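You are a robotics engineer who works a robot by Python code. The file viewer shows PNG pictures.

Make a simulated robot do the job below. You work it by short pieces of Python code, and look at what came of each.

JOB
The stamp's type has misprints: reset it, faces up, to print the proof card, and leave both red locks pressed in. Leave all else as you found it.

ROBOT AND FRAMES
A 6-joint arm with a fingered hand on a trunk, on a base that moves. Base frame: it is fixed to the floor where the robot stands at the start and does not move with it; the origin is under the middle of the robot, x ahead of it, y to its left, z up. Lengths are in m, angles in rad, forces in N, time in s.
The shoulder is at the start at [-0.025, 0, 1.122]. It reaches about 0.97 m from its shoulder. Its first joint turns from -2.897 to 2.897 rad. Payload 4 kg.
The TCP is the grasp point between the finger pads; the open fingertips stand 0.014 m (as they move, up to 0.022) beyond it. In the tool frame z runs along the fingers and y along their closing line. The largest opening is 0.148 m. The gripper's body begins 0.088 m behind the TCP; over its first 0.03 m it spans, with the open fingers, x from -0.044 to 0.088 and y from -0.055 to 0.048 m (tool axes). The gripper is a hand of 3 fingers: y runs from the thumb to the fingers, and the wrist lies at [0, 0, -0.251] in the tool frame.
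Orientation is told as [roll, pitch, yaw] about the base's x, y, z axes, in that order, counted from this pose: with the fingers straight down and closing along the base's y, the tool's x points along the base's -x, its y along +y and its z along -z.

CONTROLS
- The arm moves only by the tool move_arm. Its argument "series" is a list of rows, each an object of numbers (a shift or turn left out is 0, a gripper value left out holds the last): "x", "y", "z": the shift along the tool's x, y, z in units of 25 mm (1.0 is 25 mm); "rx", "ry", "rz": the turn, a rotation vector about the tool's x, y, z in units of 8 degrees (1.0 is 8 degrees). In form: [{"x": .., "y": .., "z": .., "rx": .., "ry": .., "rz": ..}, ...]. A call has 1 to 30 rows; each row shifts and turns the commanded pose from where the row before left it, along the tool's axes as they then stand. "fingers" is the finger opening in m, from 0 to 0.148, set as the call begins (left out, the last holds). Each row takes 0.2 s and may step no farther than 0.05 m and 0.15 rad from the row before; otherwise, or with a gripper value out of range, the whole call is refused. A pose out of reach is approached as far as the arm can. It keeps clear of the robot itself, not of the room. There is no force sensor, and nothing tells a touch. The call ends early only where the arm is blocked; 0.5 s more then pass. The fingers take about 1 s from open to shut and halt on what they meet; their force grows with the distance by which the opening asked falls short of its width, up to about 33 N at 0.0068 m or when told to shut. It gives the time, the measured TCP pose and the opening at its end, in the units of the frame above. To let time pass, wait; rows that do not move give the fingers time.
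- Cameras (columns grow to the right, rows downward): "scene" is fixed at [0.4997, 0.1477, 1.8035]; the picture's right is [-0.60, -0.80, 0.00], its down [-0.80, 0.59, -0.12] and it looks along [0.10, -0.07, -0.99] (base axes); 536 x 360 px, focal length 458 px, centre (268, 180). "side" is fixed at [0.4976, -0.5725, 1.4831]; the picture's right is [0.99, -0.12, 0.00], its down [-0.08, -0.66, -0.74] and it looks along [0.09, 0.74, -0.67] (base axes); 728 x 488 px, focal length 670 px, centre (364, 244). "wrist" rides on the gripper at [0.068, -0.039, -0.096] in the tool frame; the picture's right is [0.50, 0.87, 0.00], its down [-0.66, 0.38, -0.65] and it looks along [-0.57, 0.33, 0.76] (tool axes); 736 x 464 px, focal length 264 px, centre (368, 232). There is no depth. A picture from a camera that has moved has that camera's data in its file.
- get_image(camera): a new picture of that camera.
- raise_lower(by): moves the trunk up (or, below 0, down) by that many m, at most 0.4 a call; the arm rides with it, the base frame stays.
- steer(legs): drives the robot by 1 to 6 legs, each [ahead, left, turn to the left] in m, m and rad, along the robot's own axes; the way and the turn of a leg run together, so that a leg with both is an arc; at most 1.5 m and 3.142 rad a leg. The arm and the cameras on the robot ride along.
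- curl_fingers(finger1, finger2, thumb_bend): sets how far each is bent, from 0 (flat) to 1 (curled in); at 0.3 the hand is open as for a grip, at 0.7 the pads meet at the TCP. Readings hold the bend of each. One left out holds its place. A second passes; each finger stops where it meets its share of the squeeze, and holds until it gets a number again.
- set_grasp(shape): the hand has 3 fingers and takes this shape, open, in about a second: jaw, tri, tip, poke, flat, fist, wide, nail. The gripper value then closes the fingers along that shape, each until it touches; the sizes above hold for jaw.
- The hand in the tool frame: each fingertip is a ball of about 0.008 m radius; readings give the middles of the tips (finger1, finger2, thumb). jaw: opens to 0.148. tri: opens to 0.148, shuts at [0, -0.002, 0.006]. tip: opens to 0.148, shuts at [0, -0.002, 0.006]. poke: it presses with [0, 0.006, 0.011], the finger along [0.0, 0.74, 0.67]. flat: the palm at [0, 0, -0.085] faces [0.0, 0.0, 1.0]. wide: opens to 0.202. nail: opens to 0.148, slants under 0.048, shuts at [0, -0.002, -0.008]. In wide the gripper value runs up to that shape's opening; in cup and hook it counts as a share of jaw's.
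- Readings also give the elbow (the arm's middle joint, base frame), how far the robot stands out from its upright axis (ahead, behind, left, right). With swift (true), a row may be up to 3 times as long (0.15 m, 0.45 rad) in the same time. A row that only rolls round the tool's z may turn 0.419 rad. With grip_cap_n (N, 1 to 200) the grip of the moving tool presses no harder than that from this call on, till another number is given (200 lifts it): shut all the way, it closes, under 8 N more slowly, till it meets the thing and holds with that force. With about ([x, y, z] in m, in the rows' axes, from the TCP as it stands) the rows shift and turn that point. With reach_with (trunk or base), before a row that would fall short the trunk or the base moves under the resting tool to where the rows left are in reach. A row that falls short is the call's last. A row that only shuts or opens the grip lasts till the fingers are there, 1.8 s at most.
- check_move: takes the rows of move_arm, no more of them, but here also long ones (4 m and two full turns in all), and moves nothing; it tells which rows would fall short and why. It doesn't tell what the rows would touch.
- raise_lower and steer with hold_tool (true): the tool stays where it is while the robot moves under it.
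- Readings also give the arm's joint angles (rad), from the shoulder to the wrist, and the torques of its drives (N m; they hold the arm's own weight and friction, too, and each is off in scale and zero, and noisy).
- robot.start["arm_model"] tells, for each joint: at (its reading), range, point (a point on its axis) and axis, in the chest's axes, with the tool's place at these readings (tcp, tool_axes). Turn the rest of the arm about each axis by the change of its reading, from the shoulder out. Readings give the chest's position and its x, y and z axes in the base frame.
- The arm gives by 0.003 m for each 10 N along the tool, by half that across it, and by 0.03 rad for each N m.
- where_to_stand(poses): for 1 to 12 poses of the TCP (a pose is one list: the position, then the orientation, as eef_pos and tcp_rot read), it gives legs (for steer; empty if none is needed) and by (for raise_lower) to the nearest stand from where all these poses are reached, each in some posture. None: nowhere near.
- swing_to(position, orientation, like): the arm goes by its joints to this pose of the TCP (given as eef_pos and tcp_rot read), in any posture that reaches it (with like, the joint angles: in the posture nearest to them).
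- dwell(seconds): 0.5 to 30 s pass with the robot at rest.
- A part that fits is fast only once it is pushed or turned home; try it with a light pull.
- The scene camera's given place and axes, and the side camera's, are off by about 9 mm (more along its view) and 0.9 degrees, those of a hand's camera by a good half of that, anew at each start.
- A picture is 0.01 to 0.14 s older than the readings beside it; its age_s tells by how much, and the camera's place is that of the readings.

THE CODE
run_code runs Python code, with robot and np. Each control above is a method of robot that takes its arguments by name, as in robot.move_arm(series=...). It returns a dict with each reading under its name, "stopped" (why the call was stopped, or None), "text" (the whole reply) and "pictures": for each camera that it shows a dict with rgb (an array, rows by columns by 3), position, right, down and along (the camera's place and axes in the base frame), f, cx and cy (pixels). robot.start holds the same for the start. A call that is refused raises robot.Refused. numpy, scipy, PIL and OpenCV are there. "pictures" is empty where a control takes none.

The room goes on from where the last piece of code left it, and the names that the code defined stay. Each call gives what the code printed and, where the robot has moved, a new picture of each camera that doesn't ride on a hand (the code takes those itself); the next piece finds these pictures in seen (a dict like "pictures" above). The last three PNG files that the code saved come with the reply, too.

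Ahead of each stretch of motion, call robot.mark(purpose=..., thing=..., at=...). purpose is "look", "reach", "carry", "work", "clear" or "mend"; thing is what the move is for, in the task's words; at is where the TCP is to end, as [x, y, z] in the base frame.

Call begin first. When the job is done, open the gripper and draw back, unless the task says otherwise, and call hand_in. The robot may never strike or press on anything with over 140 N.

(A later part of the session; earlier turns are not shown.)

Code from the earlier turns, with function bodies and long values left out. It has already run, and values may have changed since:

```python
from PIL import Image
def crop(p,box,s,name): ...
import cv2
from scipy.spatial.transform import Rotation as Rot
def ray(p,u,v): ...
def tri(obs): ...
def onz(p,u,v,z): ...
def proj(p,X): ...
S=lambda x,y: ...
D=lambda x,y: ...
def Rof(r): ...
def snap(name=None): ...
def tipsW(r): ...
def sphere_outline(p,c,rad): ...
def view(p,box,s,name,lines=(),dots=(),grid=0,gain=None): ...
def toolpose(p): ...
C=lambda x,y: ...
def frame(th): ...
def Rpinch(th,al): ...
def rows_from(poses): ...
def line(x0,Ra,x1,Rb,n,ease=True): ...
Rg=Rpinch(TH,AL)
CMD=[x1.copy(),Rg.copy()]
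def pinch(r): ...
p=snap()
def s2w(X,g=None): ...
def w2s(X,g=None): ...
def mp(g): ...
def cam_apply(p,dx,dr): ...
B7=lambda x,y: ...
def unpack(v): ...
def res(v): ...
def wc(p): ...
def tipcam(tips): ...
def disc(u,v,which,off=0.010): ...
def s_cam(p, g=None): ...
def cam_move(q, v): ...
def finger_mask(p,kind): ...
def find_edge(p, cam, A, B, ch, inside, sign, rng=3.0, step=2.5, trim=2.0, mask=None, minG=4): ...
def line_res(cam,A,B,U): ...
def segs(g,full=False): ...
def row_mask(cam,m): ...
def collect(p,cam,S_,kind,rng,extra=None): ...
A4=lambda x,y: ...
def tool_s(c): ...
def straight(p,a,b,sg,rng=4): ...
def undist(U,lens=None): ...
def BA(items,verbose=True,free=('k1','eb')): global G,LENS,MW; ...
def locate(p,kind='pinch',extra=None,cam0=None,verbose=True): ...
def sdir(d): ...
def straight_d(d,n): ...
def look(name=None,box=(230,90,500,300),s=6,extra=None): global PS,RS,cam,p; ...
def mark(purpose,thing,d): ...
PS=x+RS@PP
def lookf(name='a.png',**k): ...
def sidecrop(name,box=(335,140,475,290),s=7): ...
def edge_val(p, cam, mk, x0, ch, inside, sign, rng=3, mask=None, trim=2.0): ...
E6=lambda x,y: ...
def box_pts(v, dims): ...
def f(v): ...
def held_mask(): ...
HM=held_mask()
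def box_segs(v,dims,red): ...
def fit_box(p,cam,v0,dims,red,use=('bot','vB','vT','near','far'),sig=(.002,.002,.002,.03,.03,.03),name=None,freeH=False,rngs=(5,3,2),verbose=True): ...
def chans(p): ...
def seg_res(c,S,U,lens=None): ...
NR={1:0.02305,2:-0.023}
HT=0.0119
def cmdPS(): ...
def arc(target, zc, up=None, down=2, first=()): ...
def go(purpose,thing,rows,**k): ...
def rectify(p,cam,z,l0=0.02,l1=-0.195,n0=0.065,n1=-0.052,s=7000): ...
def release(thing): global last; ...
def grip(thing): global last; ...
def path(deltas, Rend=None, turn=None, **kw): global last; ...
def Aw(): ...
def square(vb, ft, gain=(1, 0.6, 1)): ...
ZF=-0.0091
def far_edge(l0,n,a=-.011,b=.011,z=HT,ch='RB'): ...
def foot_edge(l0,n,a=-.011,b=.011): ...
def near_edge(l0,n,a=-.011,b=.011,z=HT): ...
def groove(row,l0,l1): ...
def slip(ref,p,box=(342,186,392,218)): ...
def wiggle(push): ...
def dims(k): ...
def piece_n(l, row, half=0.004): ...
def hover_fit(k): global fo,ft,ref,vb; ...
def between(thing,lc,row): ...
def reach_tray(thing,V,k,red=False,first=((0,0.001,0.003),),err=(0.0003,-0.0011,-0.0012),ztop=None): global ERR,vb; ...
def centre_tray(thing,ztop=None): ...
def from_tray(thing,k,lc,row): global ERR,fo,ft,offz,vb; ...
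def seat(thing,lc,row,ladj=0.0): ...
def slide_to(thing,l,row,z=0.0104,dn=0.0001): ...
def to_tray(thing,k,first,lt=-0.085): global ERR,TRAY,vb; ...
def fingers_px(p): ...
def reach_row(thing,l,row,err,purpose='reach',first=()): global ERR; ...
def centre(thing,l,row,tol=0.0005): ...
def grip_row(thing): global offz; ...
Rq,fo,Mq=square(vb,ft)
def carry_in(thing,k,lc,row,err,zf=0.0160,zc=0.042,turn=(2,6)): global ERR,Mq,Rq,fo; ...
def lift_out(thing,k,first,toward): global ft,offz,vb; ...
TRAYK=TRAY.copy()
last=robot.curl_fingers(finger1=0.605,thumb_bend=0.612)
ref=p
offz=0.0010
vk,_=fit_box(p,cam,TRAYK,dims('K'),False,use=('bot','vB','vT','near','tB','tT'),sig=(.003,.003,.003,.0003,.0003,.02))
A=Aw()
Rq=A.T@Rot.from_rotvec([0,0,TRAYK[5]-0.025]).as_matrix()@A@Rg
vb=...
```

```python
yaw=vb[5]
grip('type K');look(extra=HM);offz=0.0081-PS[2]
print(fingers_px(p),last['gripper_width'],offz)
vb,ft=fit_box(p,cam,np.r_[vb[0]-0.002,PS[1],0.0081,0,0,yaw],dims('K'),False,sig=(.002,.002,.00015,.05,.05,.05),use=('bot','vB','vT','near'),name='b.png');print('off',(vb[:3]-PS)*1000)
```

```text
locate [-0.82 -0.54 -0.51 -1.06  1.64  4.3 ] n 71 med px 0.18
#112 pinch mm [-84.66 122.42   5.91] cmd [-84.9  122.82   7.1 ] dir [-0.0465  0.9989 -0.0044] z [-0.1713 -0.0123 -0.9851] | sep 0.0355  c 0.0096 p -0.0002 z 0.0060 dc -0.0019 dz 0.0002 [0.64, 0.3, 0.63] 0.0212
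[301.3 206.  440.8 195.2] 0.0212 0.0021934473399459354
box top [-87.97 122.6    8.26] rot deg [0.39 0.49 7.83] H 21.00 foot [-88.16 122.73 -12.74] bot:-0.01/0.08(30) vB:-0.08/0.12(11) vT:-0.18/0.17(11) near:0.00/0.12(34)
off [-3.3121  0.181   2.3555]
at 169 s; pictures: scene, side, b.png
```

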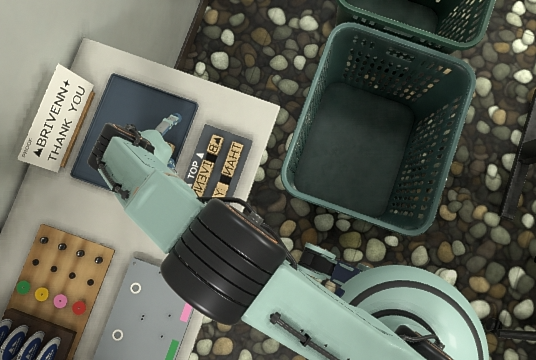

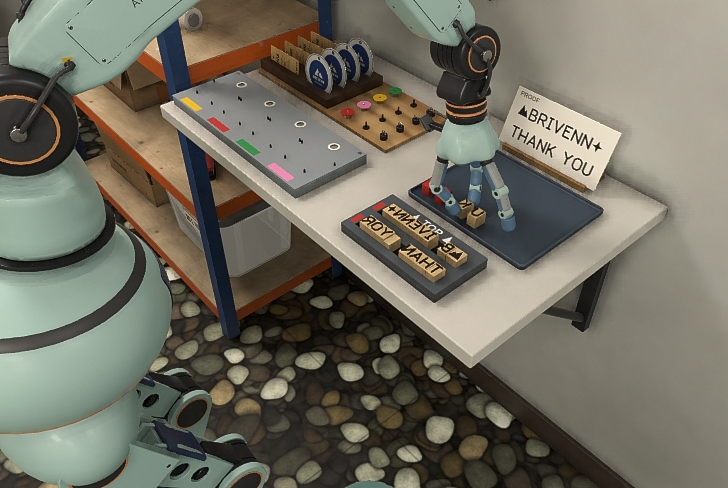

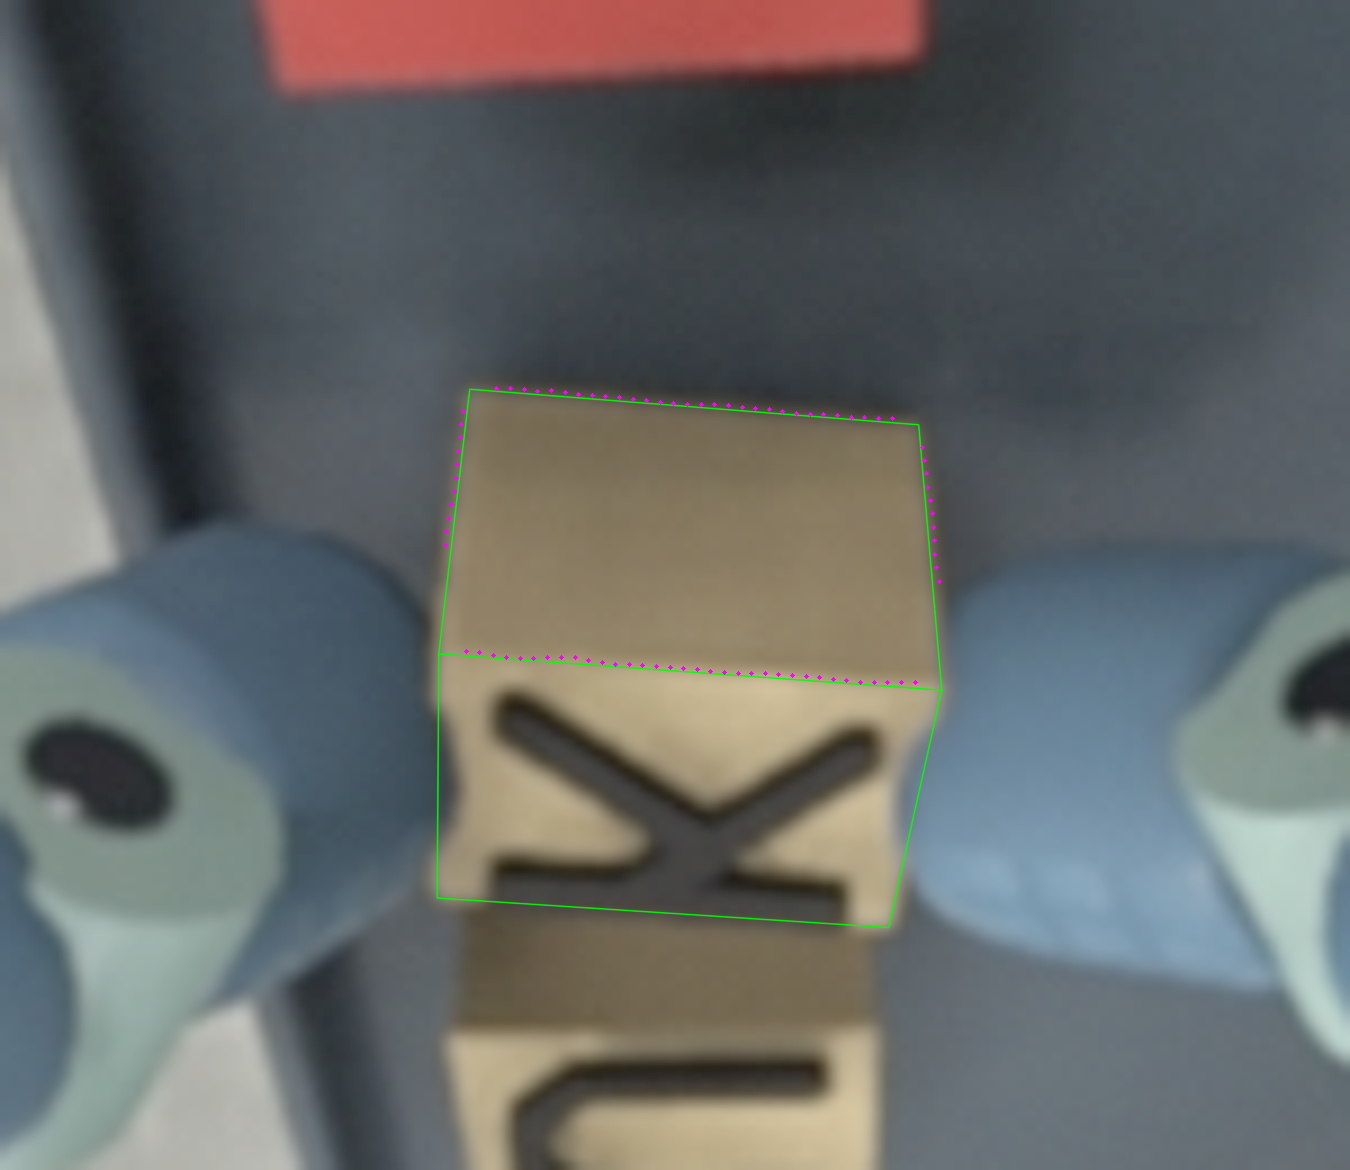

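```python
lc=-0.0903
carry_in('type K','K',lc,2,[0.0004,-0.0007,-0.0007],zf=0.0163,turn=(2,7))
```

```text
locate [ 0.04 -1.26  0.25 -0.25 -0.02  0.59] n 148 med px 0.07
#113 pinch mm [-86.67 -22.36  34.31] cmd [-87.36 -22.95  35.66] dir [ 0.0922  0.9957 -0.0082] z [-0.1697  0.0076 -0.9855] | sep 0.0361  c 0.0098 p -0.0000 z 0.0049 dc -0.0011 dz -0.0001 [0.64, 0.3, 0.62] 0.0212
box top [-89.72 -21.74  37.12] rot deg [ 0.34  0.86 -0.55] H 21.00 foot [-90.03 -21.61  16.12] bot:0.03/0.07(30) vB:-0.33/0.06(10) vT:-0.34/0.06(10) near:0.03/0.20(23)
act-cmd [ 0.6941  0.5926 -1.3585] foot pred [-90.0059 -21.7074  15.6415]
at 171 s; pictures: scene, side, b.png, c.png
```

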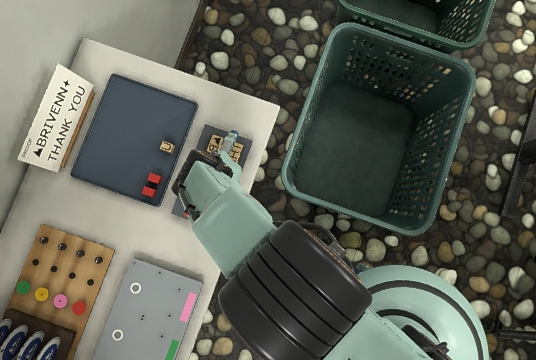

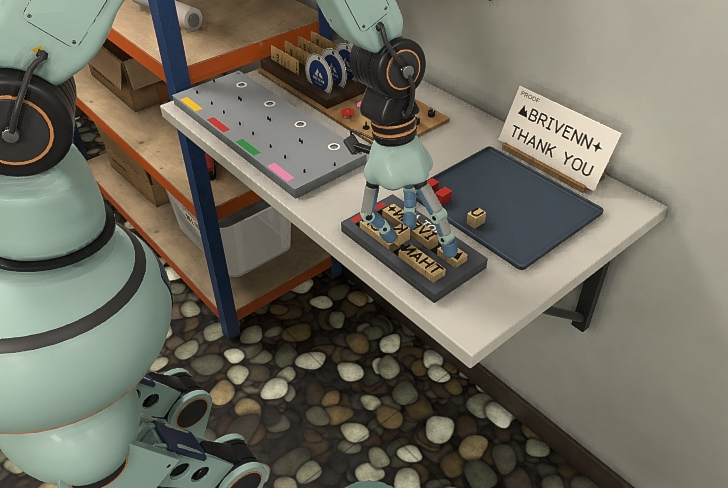

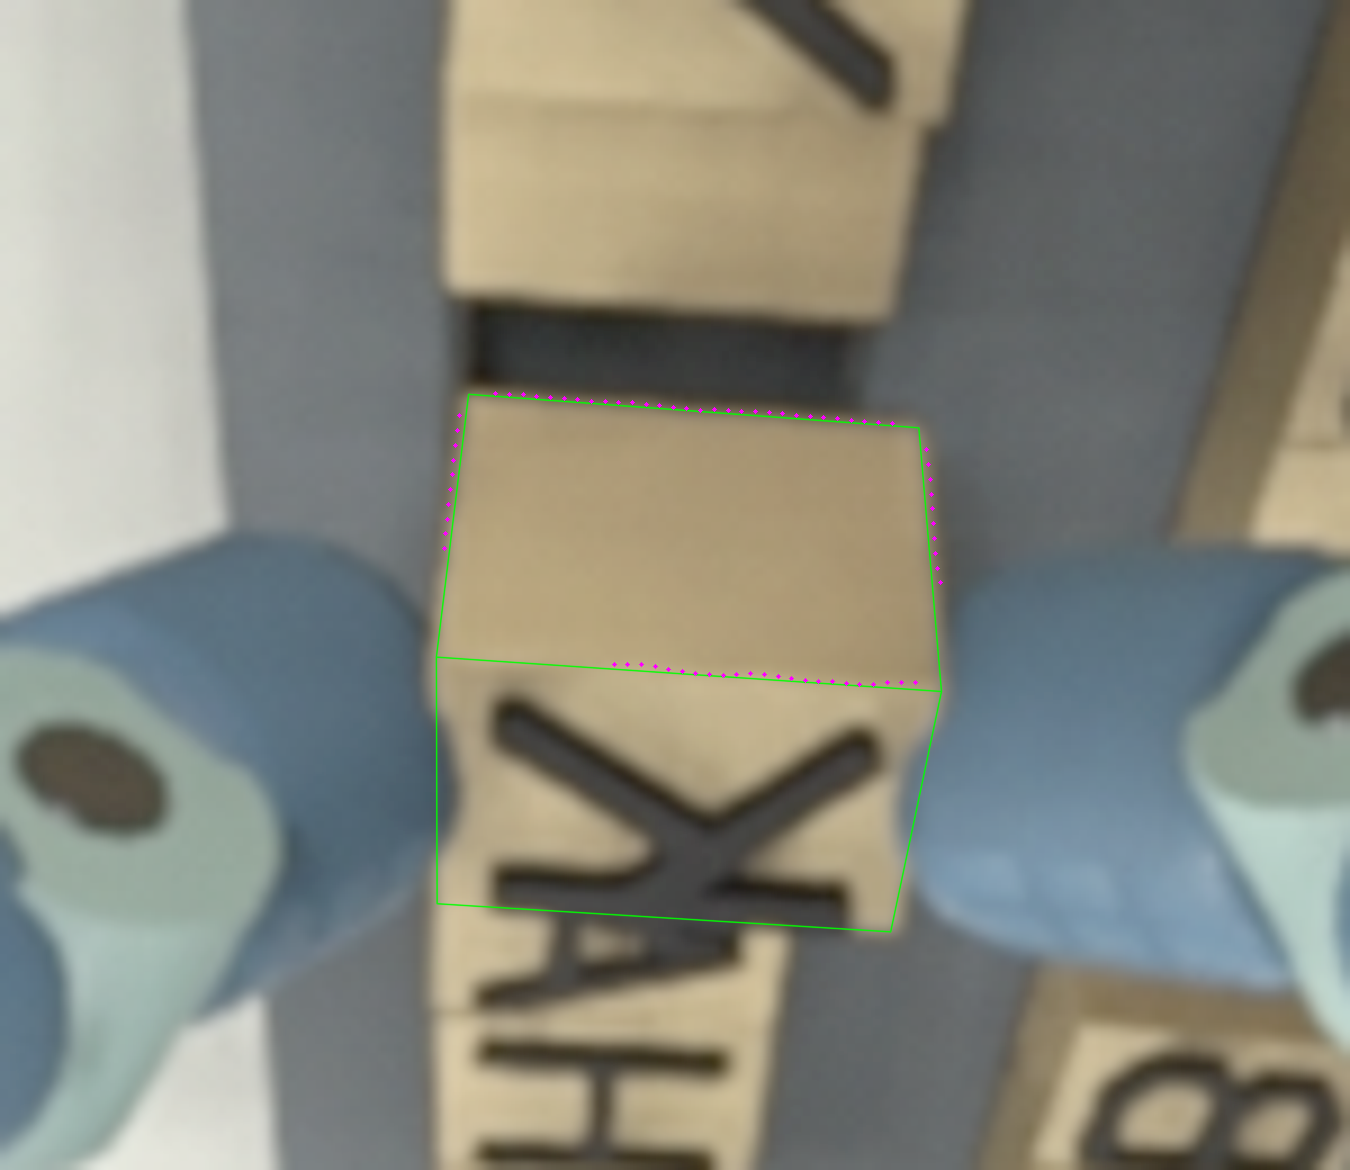

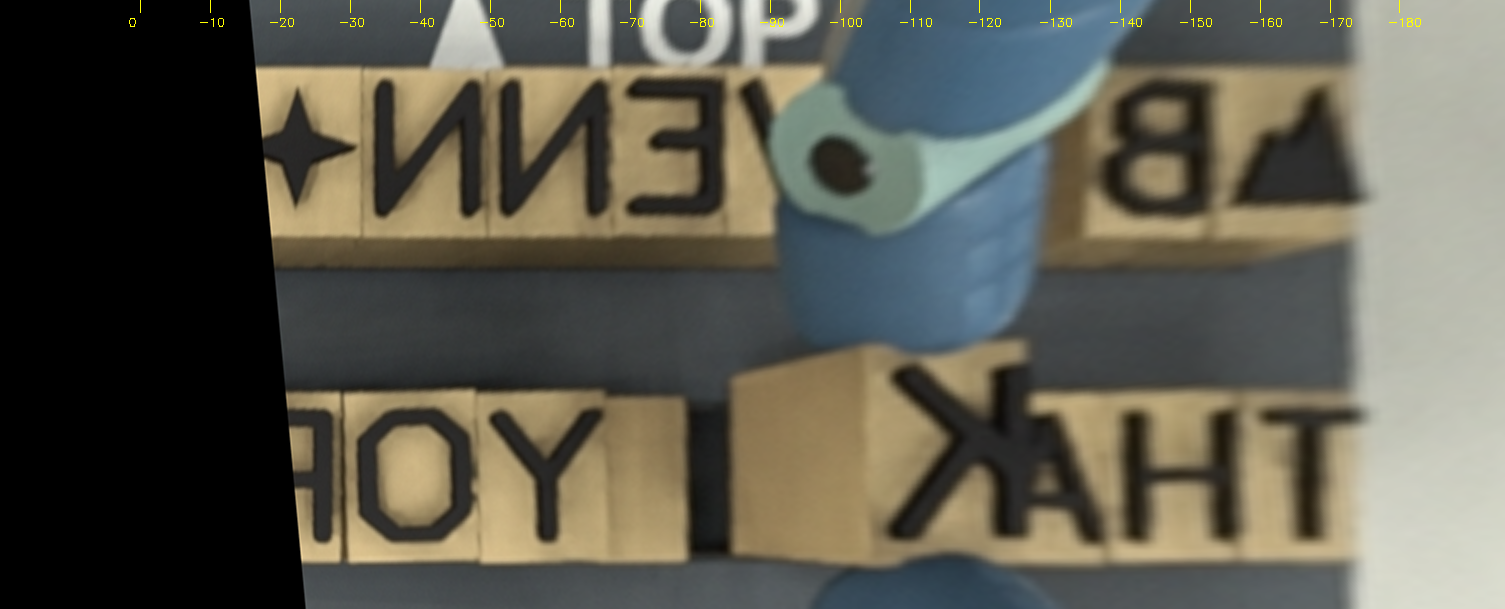

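```python
between('type K',lc,2)
```

```text
d [ -0.2808  -1.4393 -13.6812]
locate [-0.32 -0.24  0.97 -0.31 -0.26 -1.31] n 156 med px 0.07
#114 pinch mm [-87.49 -24.87  21.45] cmd [-87.64 -24.39  21.98] dir [ 0.0915  0.9958 -0.0077] z [-0.17    0.008  -0.9854] | sep 0.0361  c 0.0098 p -0.0000 z 0.0049 dc -0.0011 dz -0.0001 [0.64, 0.3, 0.62] 0.0212
act-cmd [ 0.1548 -0.4826 -0.5303] foot pred [-90.8393 -24.1753   3.0282]
slip px [0.02 0.03] deg -0.22 cc 0.988
at 172 s; pictures: scene, side, a.png
```

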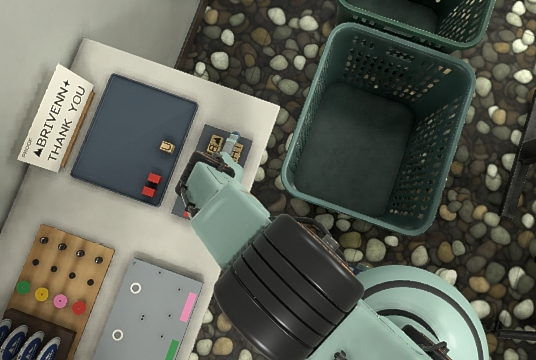

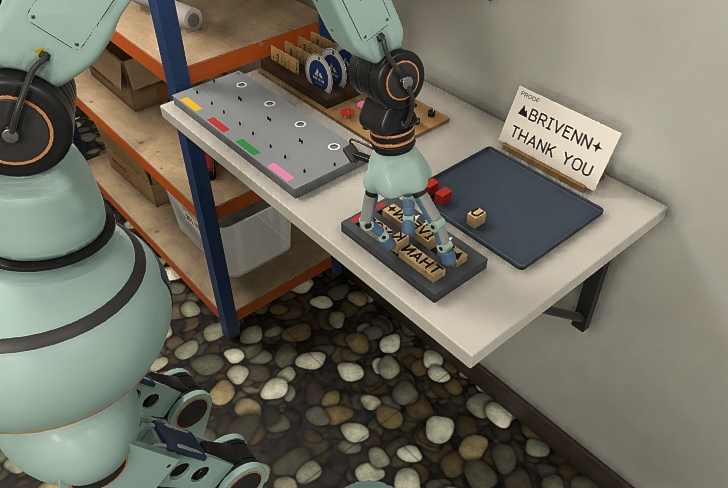

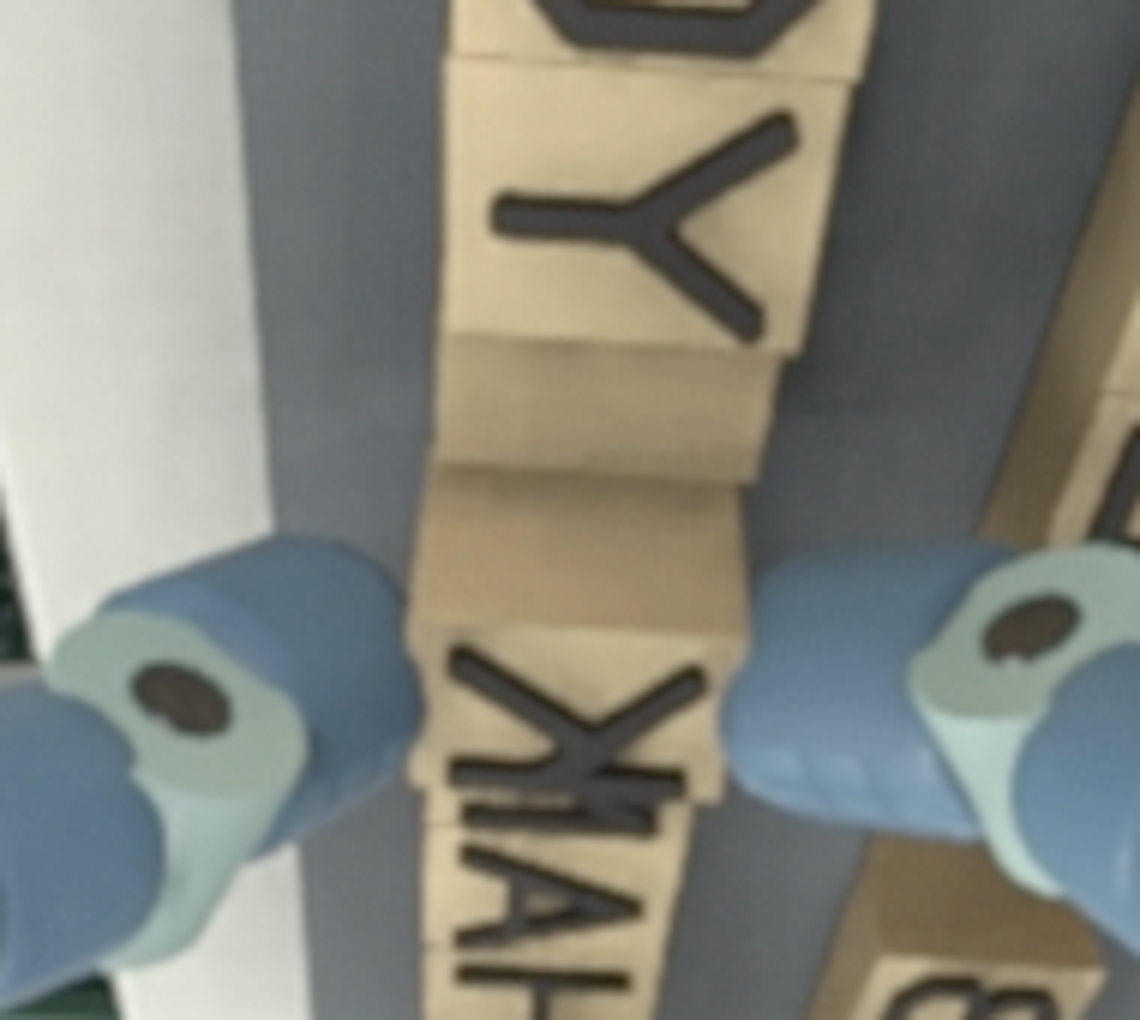

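```python
go('carry','type K',[np.array([-0.0002,0.0011,-0.0002]),np.array([-0.0003,0.0011,-0.0014])])
look(extra=HM);print('act-cmd',(PS-cmdPS())*1000,'foot pred',(PS+fo)*1000);slip(ref,p)
```

```text
locate [-0.11 -1.99  0.58  0.04  0.69  1.06] n 159 med px 0.06
#115 pinch mm [-87.74 -23.77  19.64] cmd [-87.94 -23.29  20.58] dir [ 0.0916  0.9958 -0.0083] z [-0.1698  0.0074 -0.9854] | sep 0.0361  c 0.0098 p -0.0000 z 0.0049 dc -0.0011 dz -0.0001 [0.64, 0.3, 0.62] 0.0212
act-cmd [ 0.1977 -0.476  -0.9401] foot pred [-91.0964 -23.0686   1.2184]
slip px [0.05 0.04] deg -0.28 cc 0.985
at 173 s; pictures: scene, side
```

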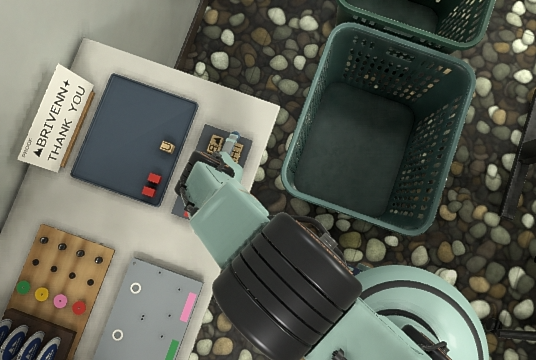

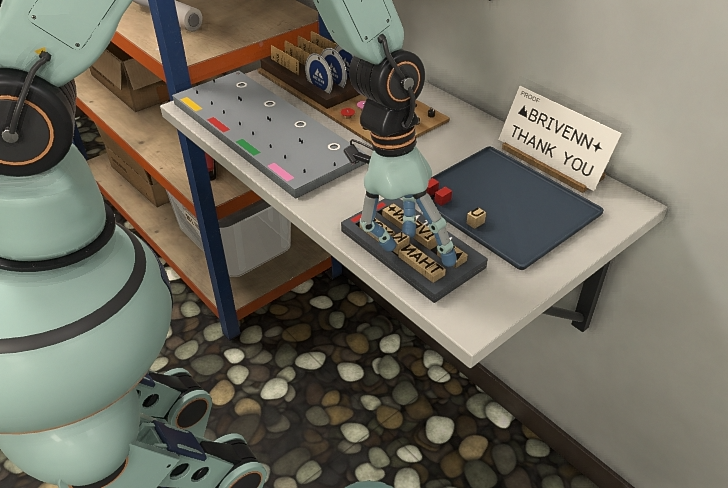

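```python
def seat2(thing,dl,row,zps=0.0101):
    d=np.array([dl,NR[row]-(PS+fo)[1],zps-PS[2]])
    if abs(d[1])<0.0002:d[1]=0
    print('d',d*1000)
    go('carry',thing,[d*[0,1,0.25],d*[.3,1,0.55],d*[.8,1,0.9],d])
    look(extra=HM);print('act-cmd',(PS-cmdPS())*1000,'foot pred',(PS+fo)*1000)
    dd=slip(ref,p);view(p,(270,90,460,260),6,'a.png',gain=0.7)
    assert dd is not None and np.abs(dd).max()<1.5 and (PS+fo)[2]<ZF+0.0018,'not seated'
    release(thing);look(extra=HM);view(p,(230,90,500,300),5,'a.png',gain=0.8)
    Image.fromarray(rectify(p,cam,HT,n0=0.045,n1=-0.042)).save('c.png');print(fingers_px(p))
seat2('type K',-0.0018,2)
```

```text
d [-1.8    0.    -9.543]
locate [ 0.17  0.09  0.9   1.8  -2.29 -0.14] n 169 med px 0.07
#116 pinch mm [-89.43 -23.39  10.18] cmd [-89.74 -23.29  11.04] dir [ 0.091   0.9958 -0.0085] z [-0.1701  0.0072 -0.9854] | sep 0.0361  c 0.0098 p -0.0000 z 0.0049 dc -0.0011 dz -0.0001 [0.64, 0.3, 0.62] 0.0212
act-cmd [ 0.3153 -0.0954 -0.8583] foot pred [-92.7788 -22.688   -8.2428]
slip px [-0.17  0.27] deg -0.30 cc 0.886
locate [ 0.22  0.13  1.03  1.97 -2.3  -0.33] n 167 med px 0.06
#117 pinch mm [-89.19 -23.24  10.28] cmd [-89.74 -23.29  11.04] dir [ 0.0915  0.9958 -0.0075] z [-0.1697  0.0082 -0.9855] | sep 0.0419  c 0.0109 p -0.0012 z 0.0061 dc -0.0034 dz 0.0016 [0.62, 0.3, 0.6] 0.0266
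[289.  202.  442.2 193.7]
at 175 s; pictures: scene, side, a.png, c.png
```

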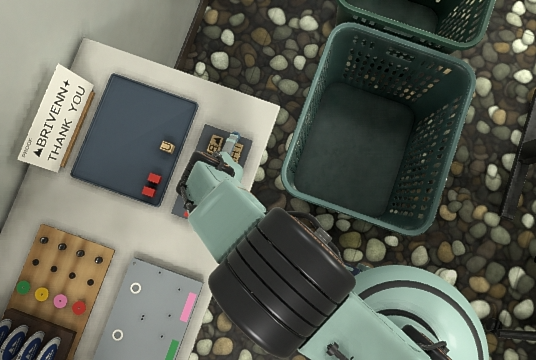

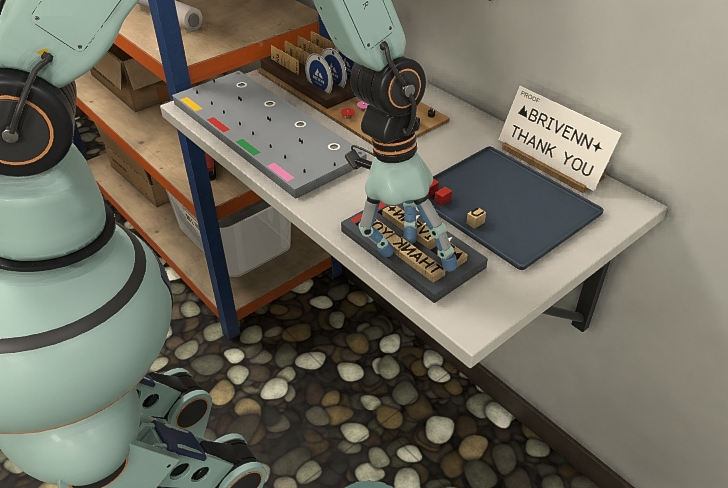

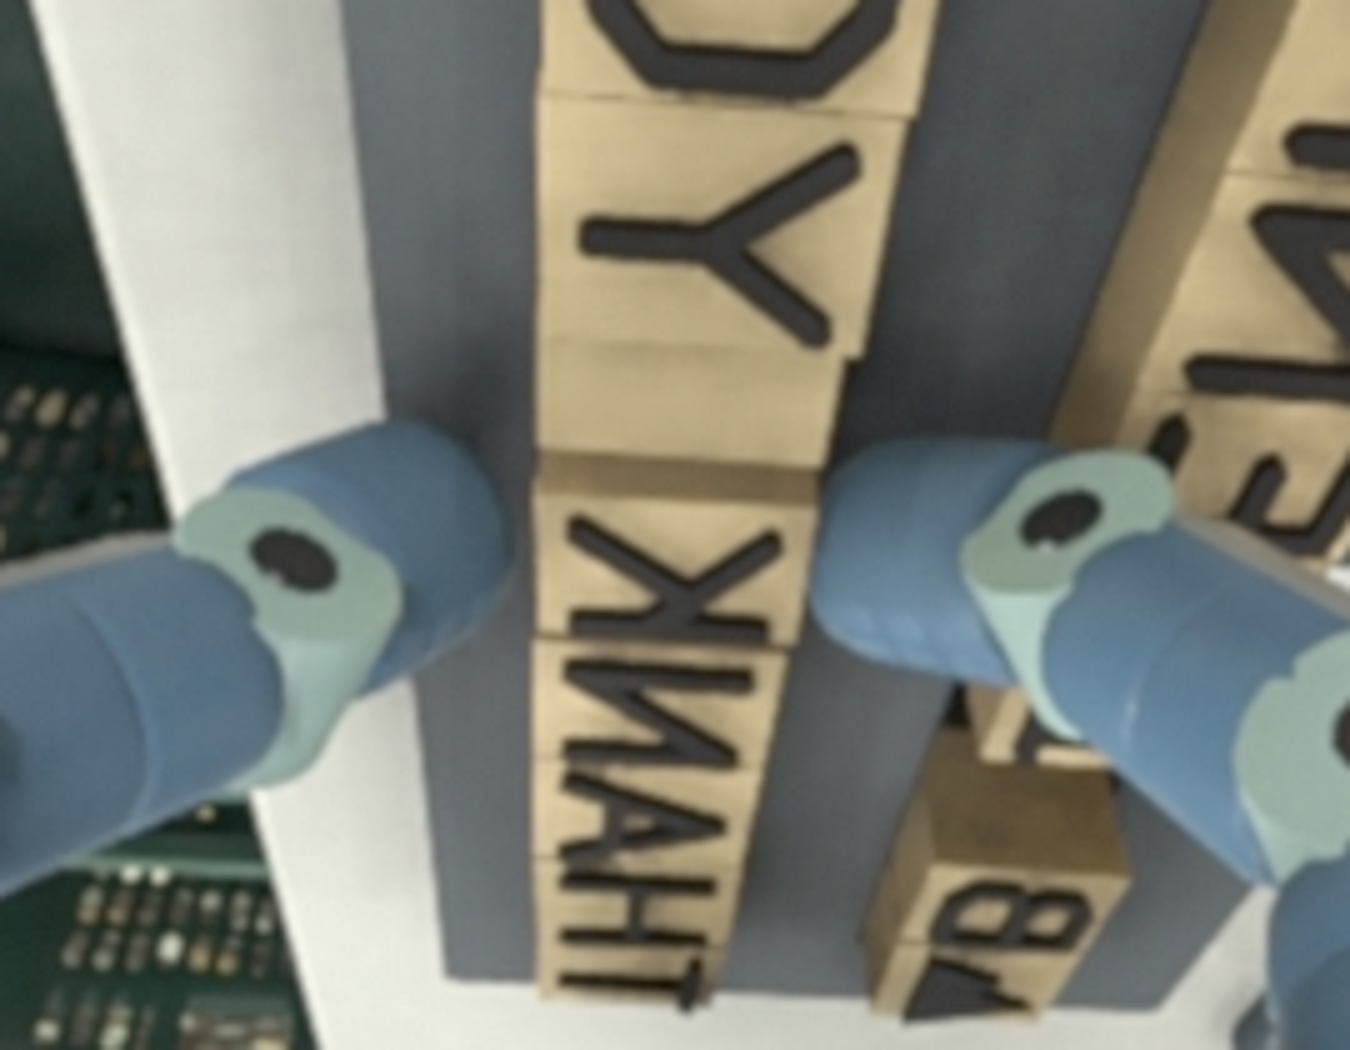

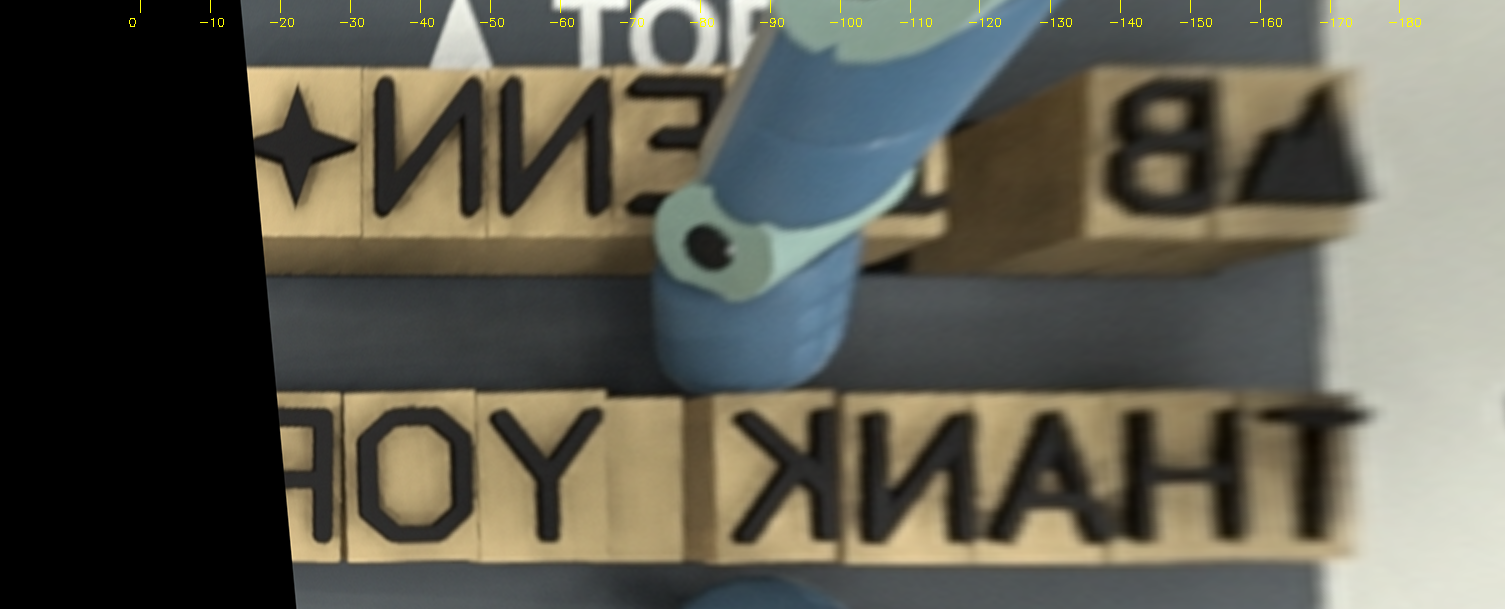

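```python
reach_row('type R',-0.02005,2,[0.0006,-0.0001,-0.0004],first=((0,0.0003,0.004),))
print(piece_n(-0.02005,2),last['gripper_width'],last['fingertips'])
```

```text
locate [-1.04 -0.31 -0.34  0.25 -1.03 -2.06] n 221 med px 0.08
#118 pinch mm [-18.17 -25.04  10.98] cmd [-19.25 -23.7   11.  ] dir [-0.001   1.     -0.0046] z [-0.1752 -0.0047 -0.9845] | sep 0.0463  c 0.0139 p -0.0003 z 0.0062 dc 0.0002 dz 0.0002 [0.6, 0.3, 0.61] 0.031
act-cmd [ 1.0832 -1.3443 -0.0201] off [-1.8832  2.0443  0.9201] [288.7 200.7 455.5 186.5]
piece n (np.float64(-35.21), 8) (np.float64(-10.98), 8)
-0.023094999999999997 0.031 [[0.0235, 0.0128, 0.0063], [-0.0717, 0.0404, 0.0058], [0.0002, -0.0272, 0.0061]]
at 178 s; pictures: scene, side, a.png, c.png
```

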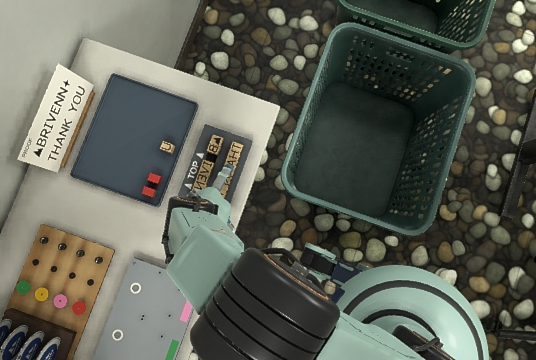

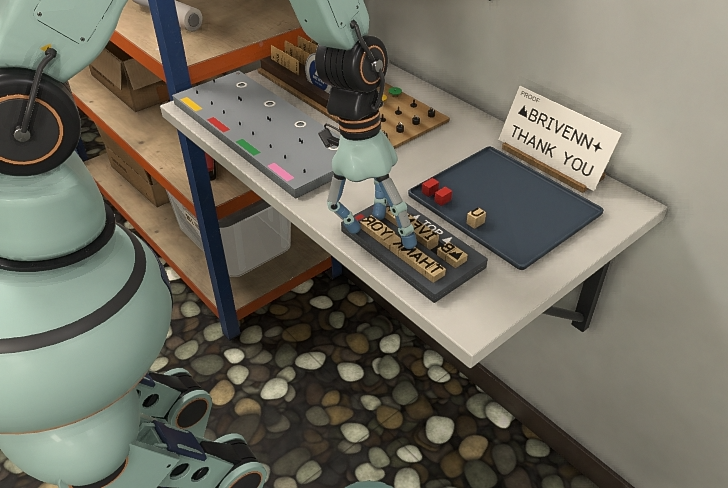

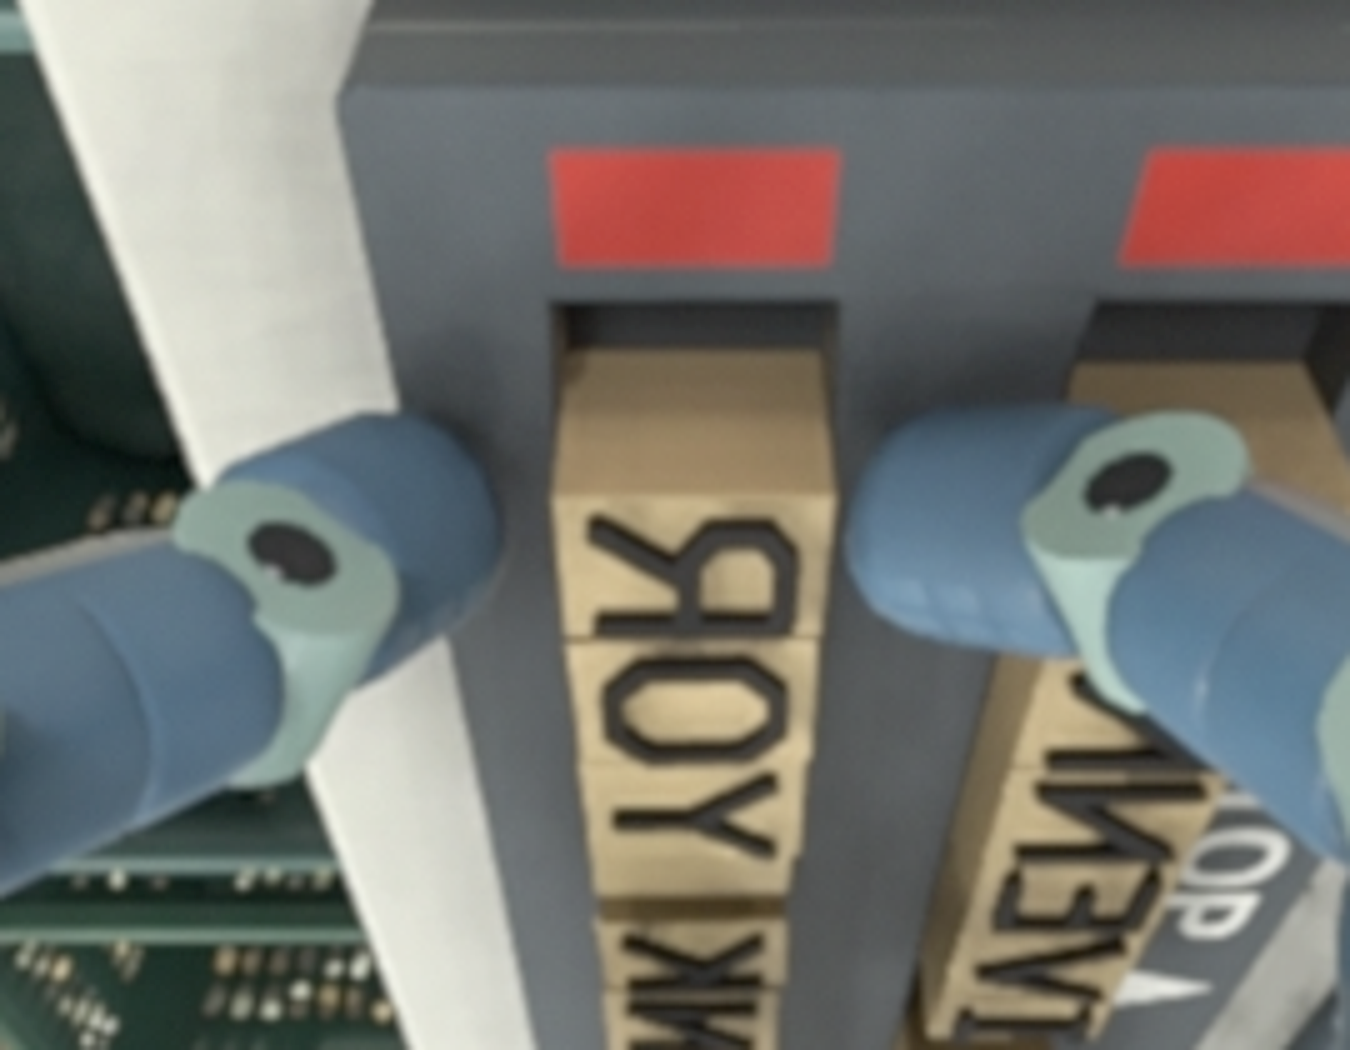

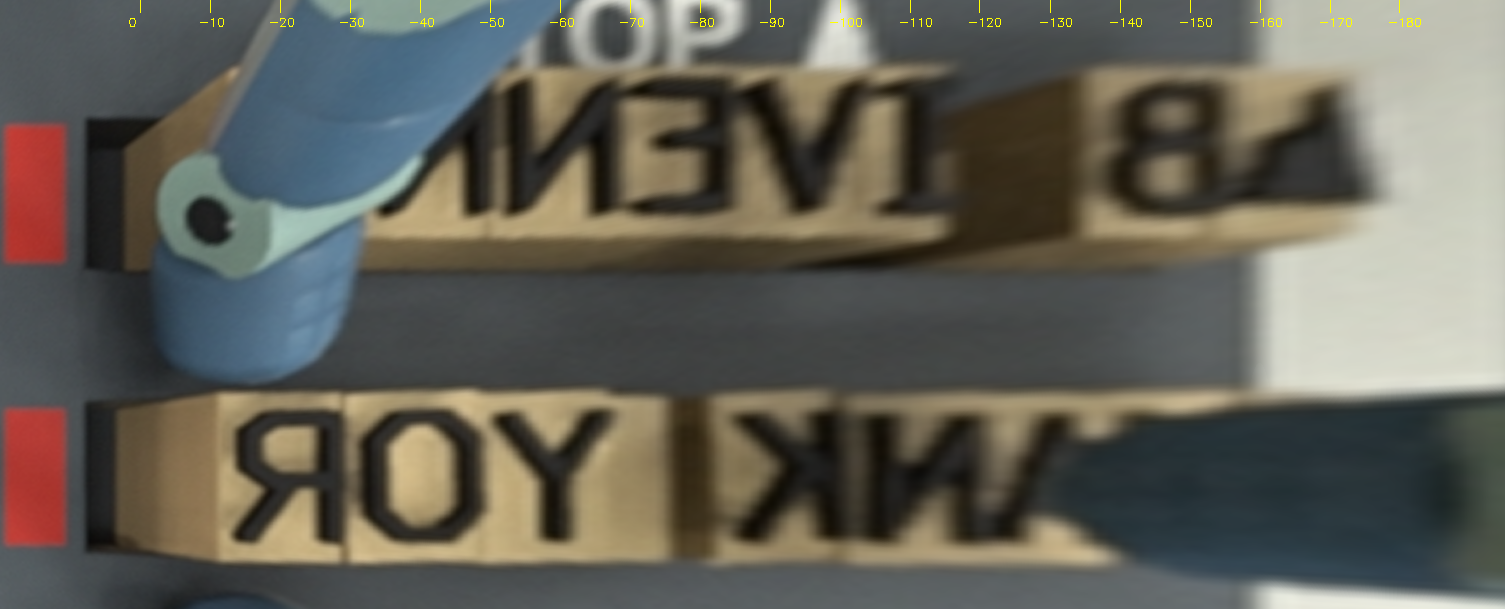

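```python
go('reach','type R',[np.array([-0.0003,0.0011,-0.0004])])
look(extra=HM);f=fingers_px(p);print((PS-cmdPS())*1000,f,last['fingertips'])
view(p,(230,90,500,300),5,'a.png',gain=0.8)
```

```text
locate [ 0.04 -1.    0.4   0.94 -1.17 -0.76] n 219 med px 0.07
#119 pinch mm [-18.72 -23.94  10.26] cmd [-19.55 -22.6   10.6 ] dir [-0.0003  1.     -0.0035] z [-0.1746 -0.0035 -0.9846] | sep 0.0463  c 0.0139 p -0.0003 z 0.0062 dc 0.0002 dz 0.0002 [0.6, 0.3, 0.61] 0.0302
[ 0.8327 -1.3382 -0.336 ] [288.7 200.7 454.2 186.7] [[0.0235, 0.0128, 0.0063], [-0.0717, 0.0404, 0.0058], [0.0002, -0.0272, 0.0061]]
at 178 s; pictures: scene, side, a.png
```

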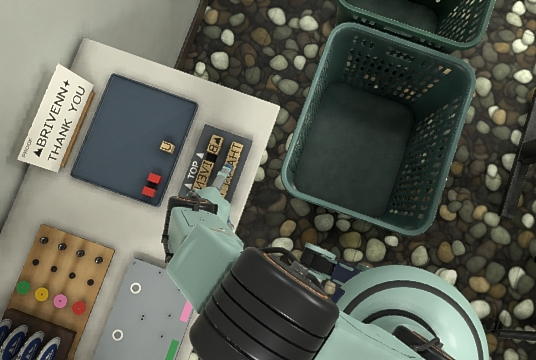

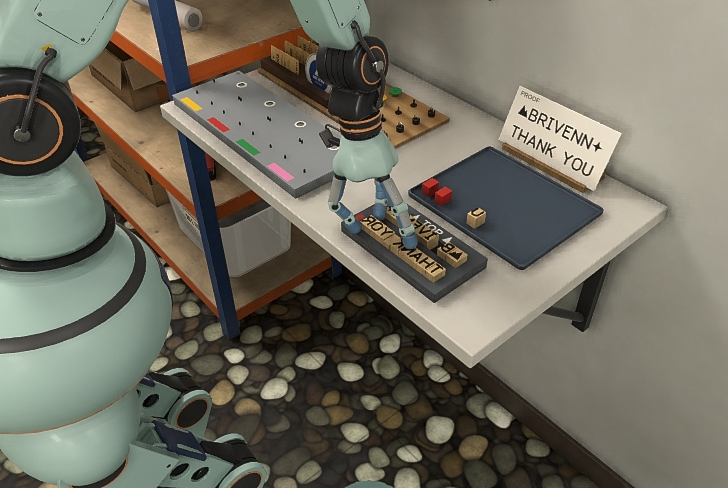

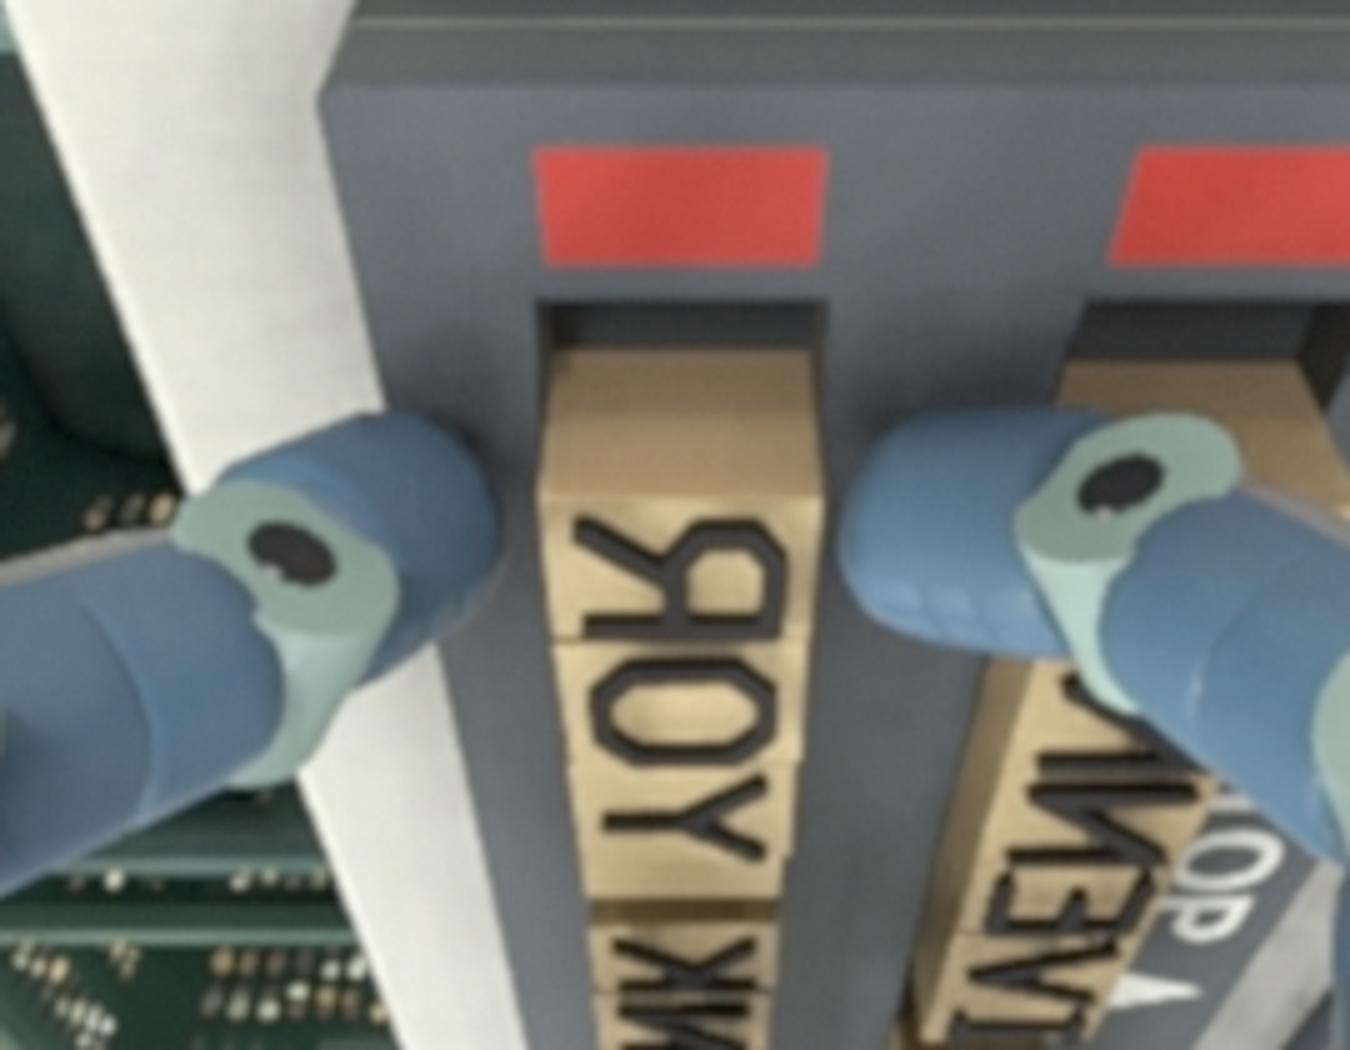

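```python
mark('reach','type R',np.zeros(3));last=robot.curl_fingers(finger1=0.612,thumb_bend=0.617)
look(extra=HM);f=fingers_px(p);print(f,last['fingertips'])
view(p,(230,90,500,300),5,'b.png',gain=0.8)
if 291<f[0]<298 and 448<f[2]<453.5:
    grip_row('type R');print(last['gripper_width'],offz,last['fingertips'])
    Image.fromarray(rectify(p,cam,HT,n0=0.045,n1=-0.042)).save('c.png')
```

```text
locate [ 0.07 -1.02  0.41  0.57 -1.15 -0.81] n 219 med px 0.08
#120 pinch mm [-18.74 -23.81  10.09] cmd [-19.55 -22.6   10.6 ] dir [-0.0004  1.     -0.0042] z [-0.1748 -0.0042 -0.9846] | sep 0.0426  c 0.0125 p -0.0003 z 0.0062 dc -0.0015 dz 0.0002 [0.61, 0.3, 0.61] 0.0271
[293.3 202.6 449.4 188.7] [[0.0207, 0.0123, 0.0063], [-0.0717, 0.0404, 0.0058], [0.0007, -0.0253, 0.0061]]
locate [ 0.01 -1.05  0.42  0.49 -1.2  -0.85] n 216 med px 0.09
#121 pinch mm [-18.76 -23.65  10.09] cmd [-19.55 -22.6   10.6 ] dir [-0.0003  1.     -0.0038] z [-0.1748 -0.0038 -0.9846] | sep 0.0364  c 0.0109 p -0.0005 z 0.0056 dc -0.0012 dz 0.0011 [0.63, 0.3, 0.62] 0.0217
[299.3 205.9 442.  192.3]
Traceback (most recent call last):
  File "code119", line 5, in <module>
    grip_row('type R');print(last['gripper_width'],offz,last['fingertips'])
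    ~~~~~~~~^^^^^^^^^^
  File "code62", line 6, in grip_row
    assert 0.019<last['gripper_width']<0.0228 and f[0]>299.5 and f[2]<445,'doubtful grip'
           ^^^^^^^^^^^^^^^^^^^^^^^^^^^^^^^^^^^^^^^^^^^^^^^^^^^^^^^^^^^^^^
AssertionError: doubtful grip
at 180 s; pictures: scene, side, b.png, a.png
```

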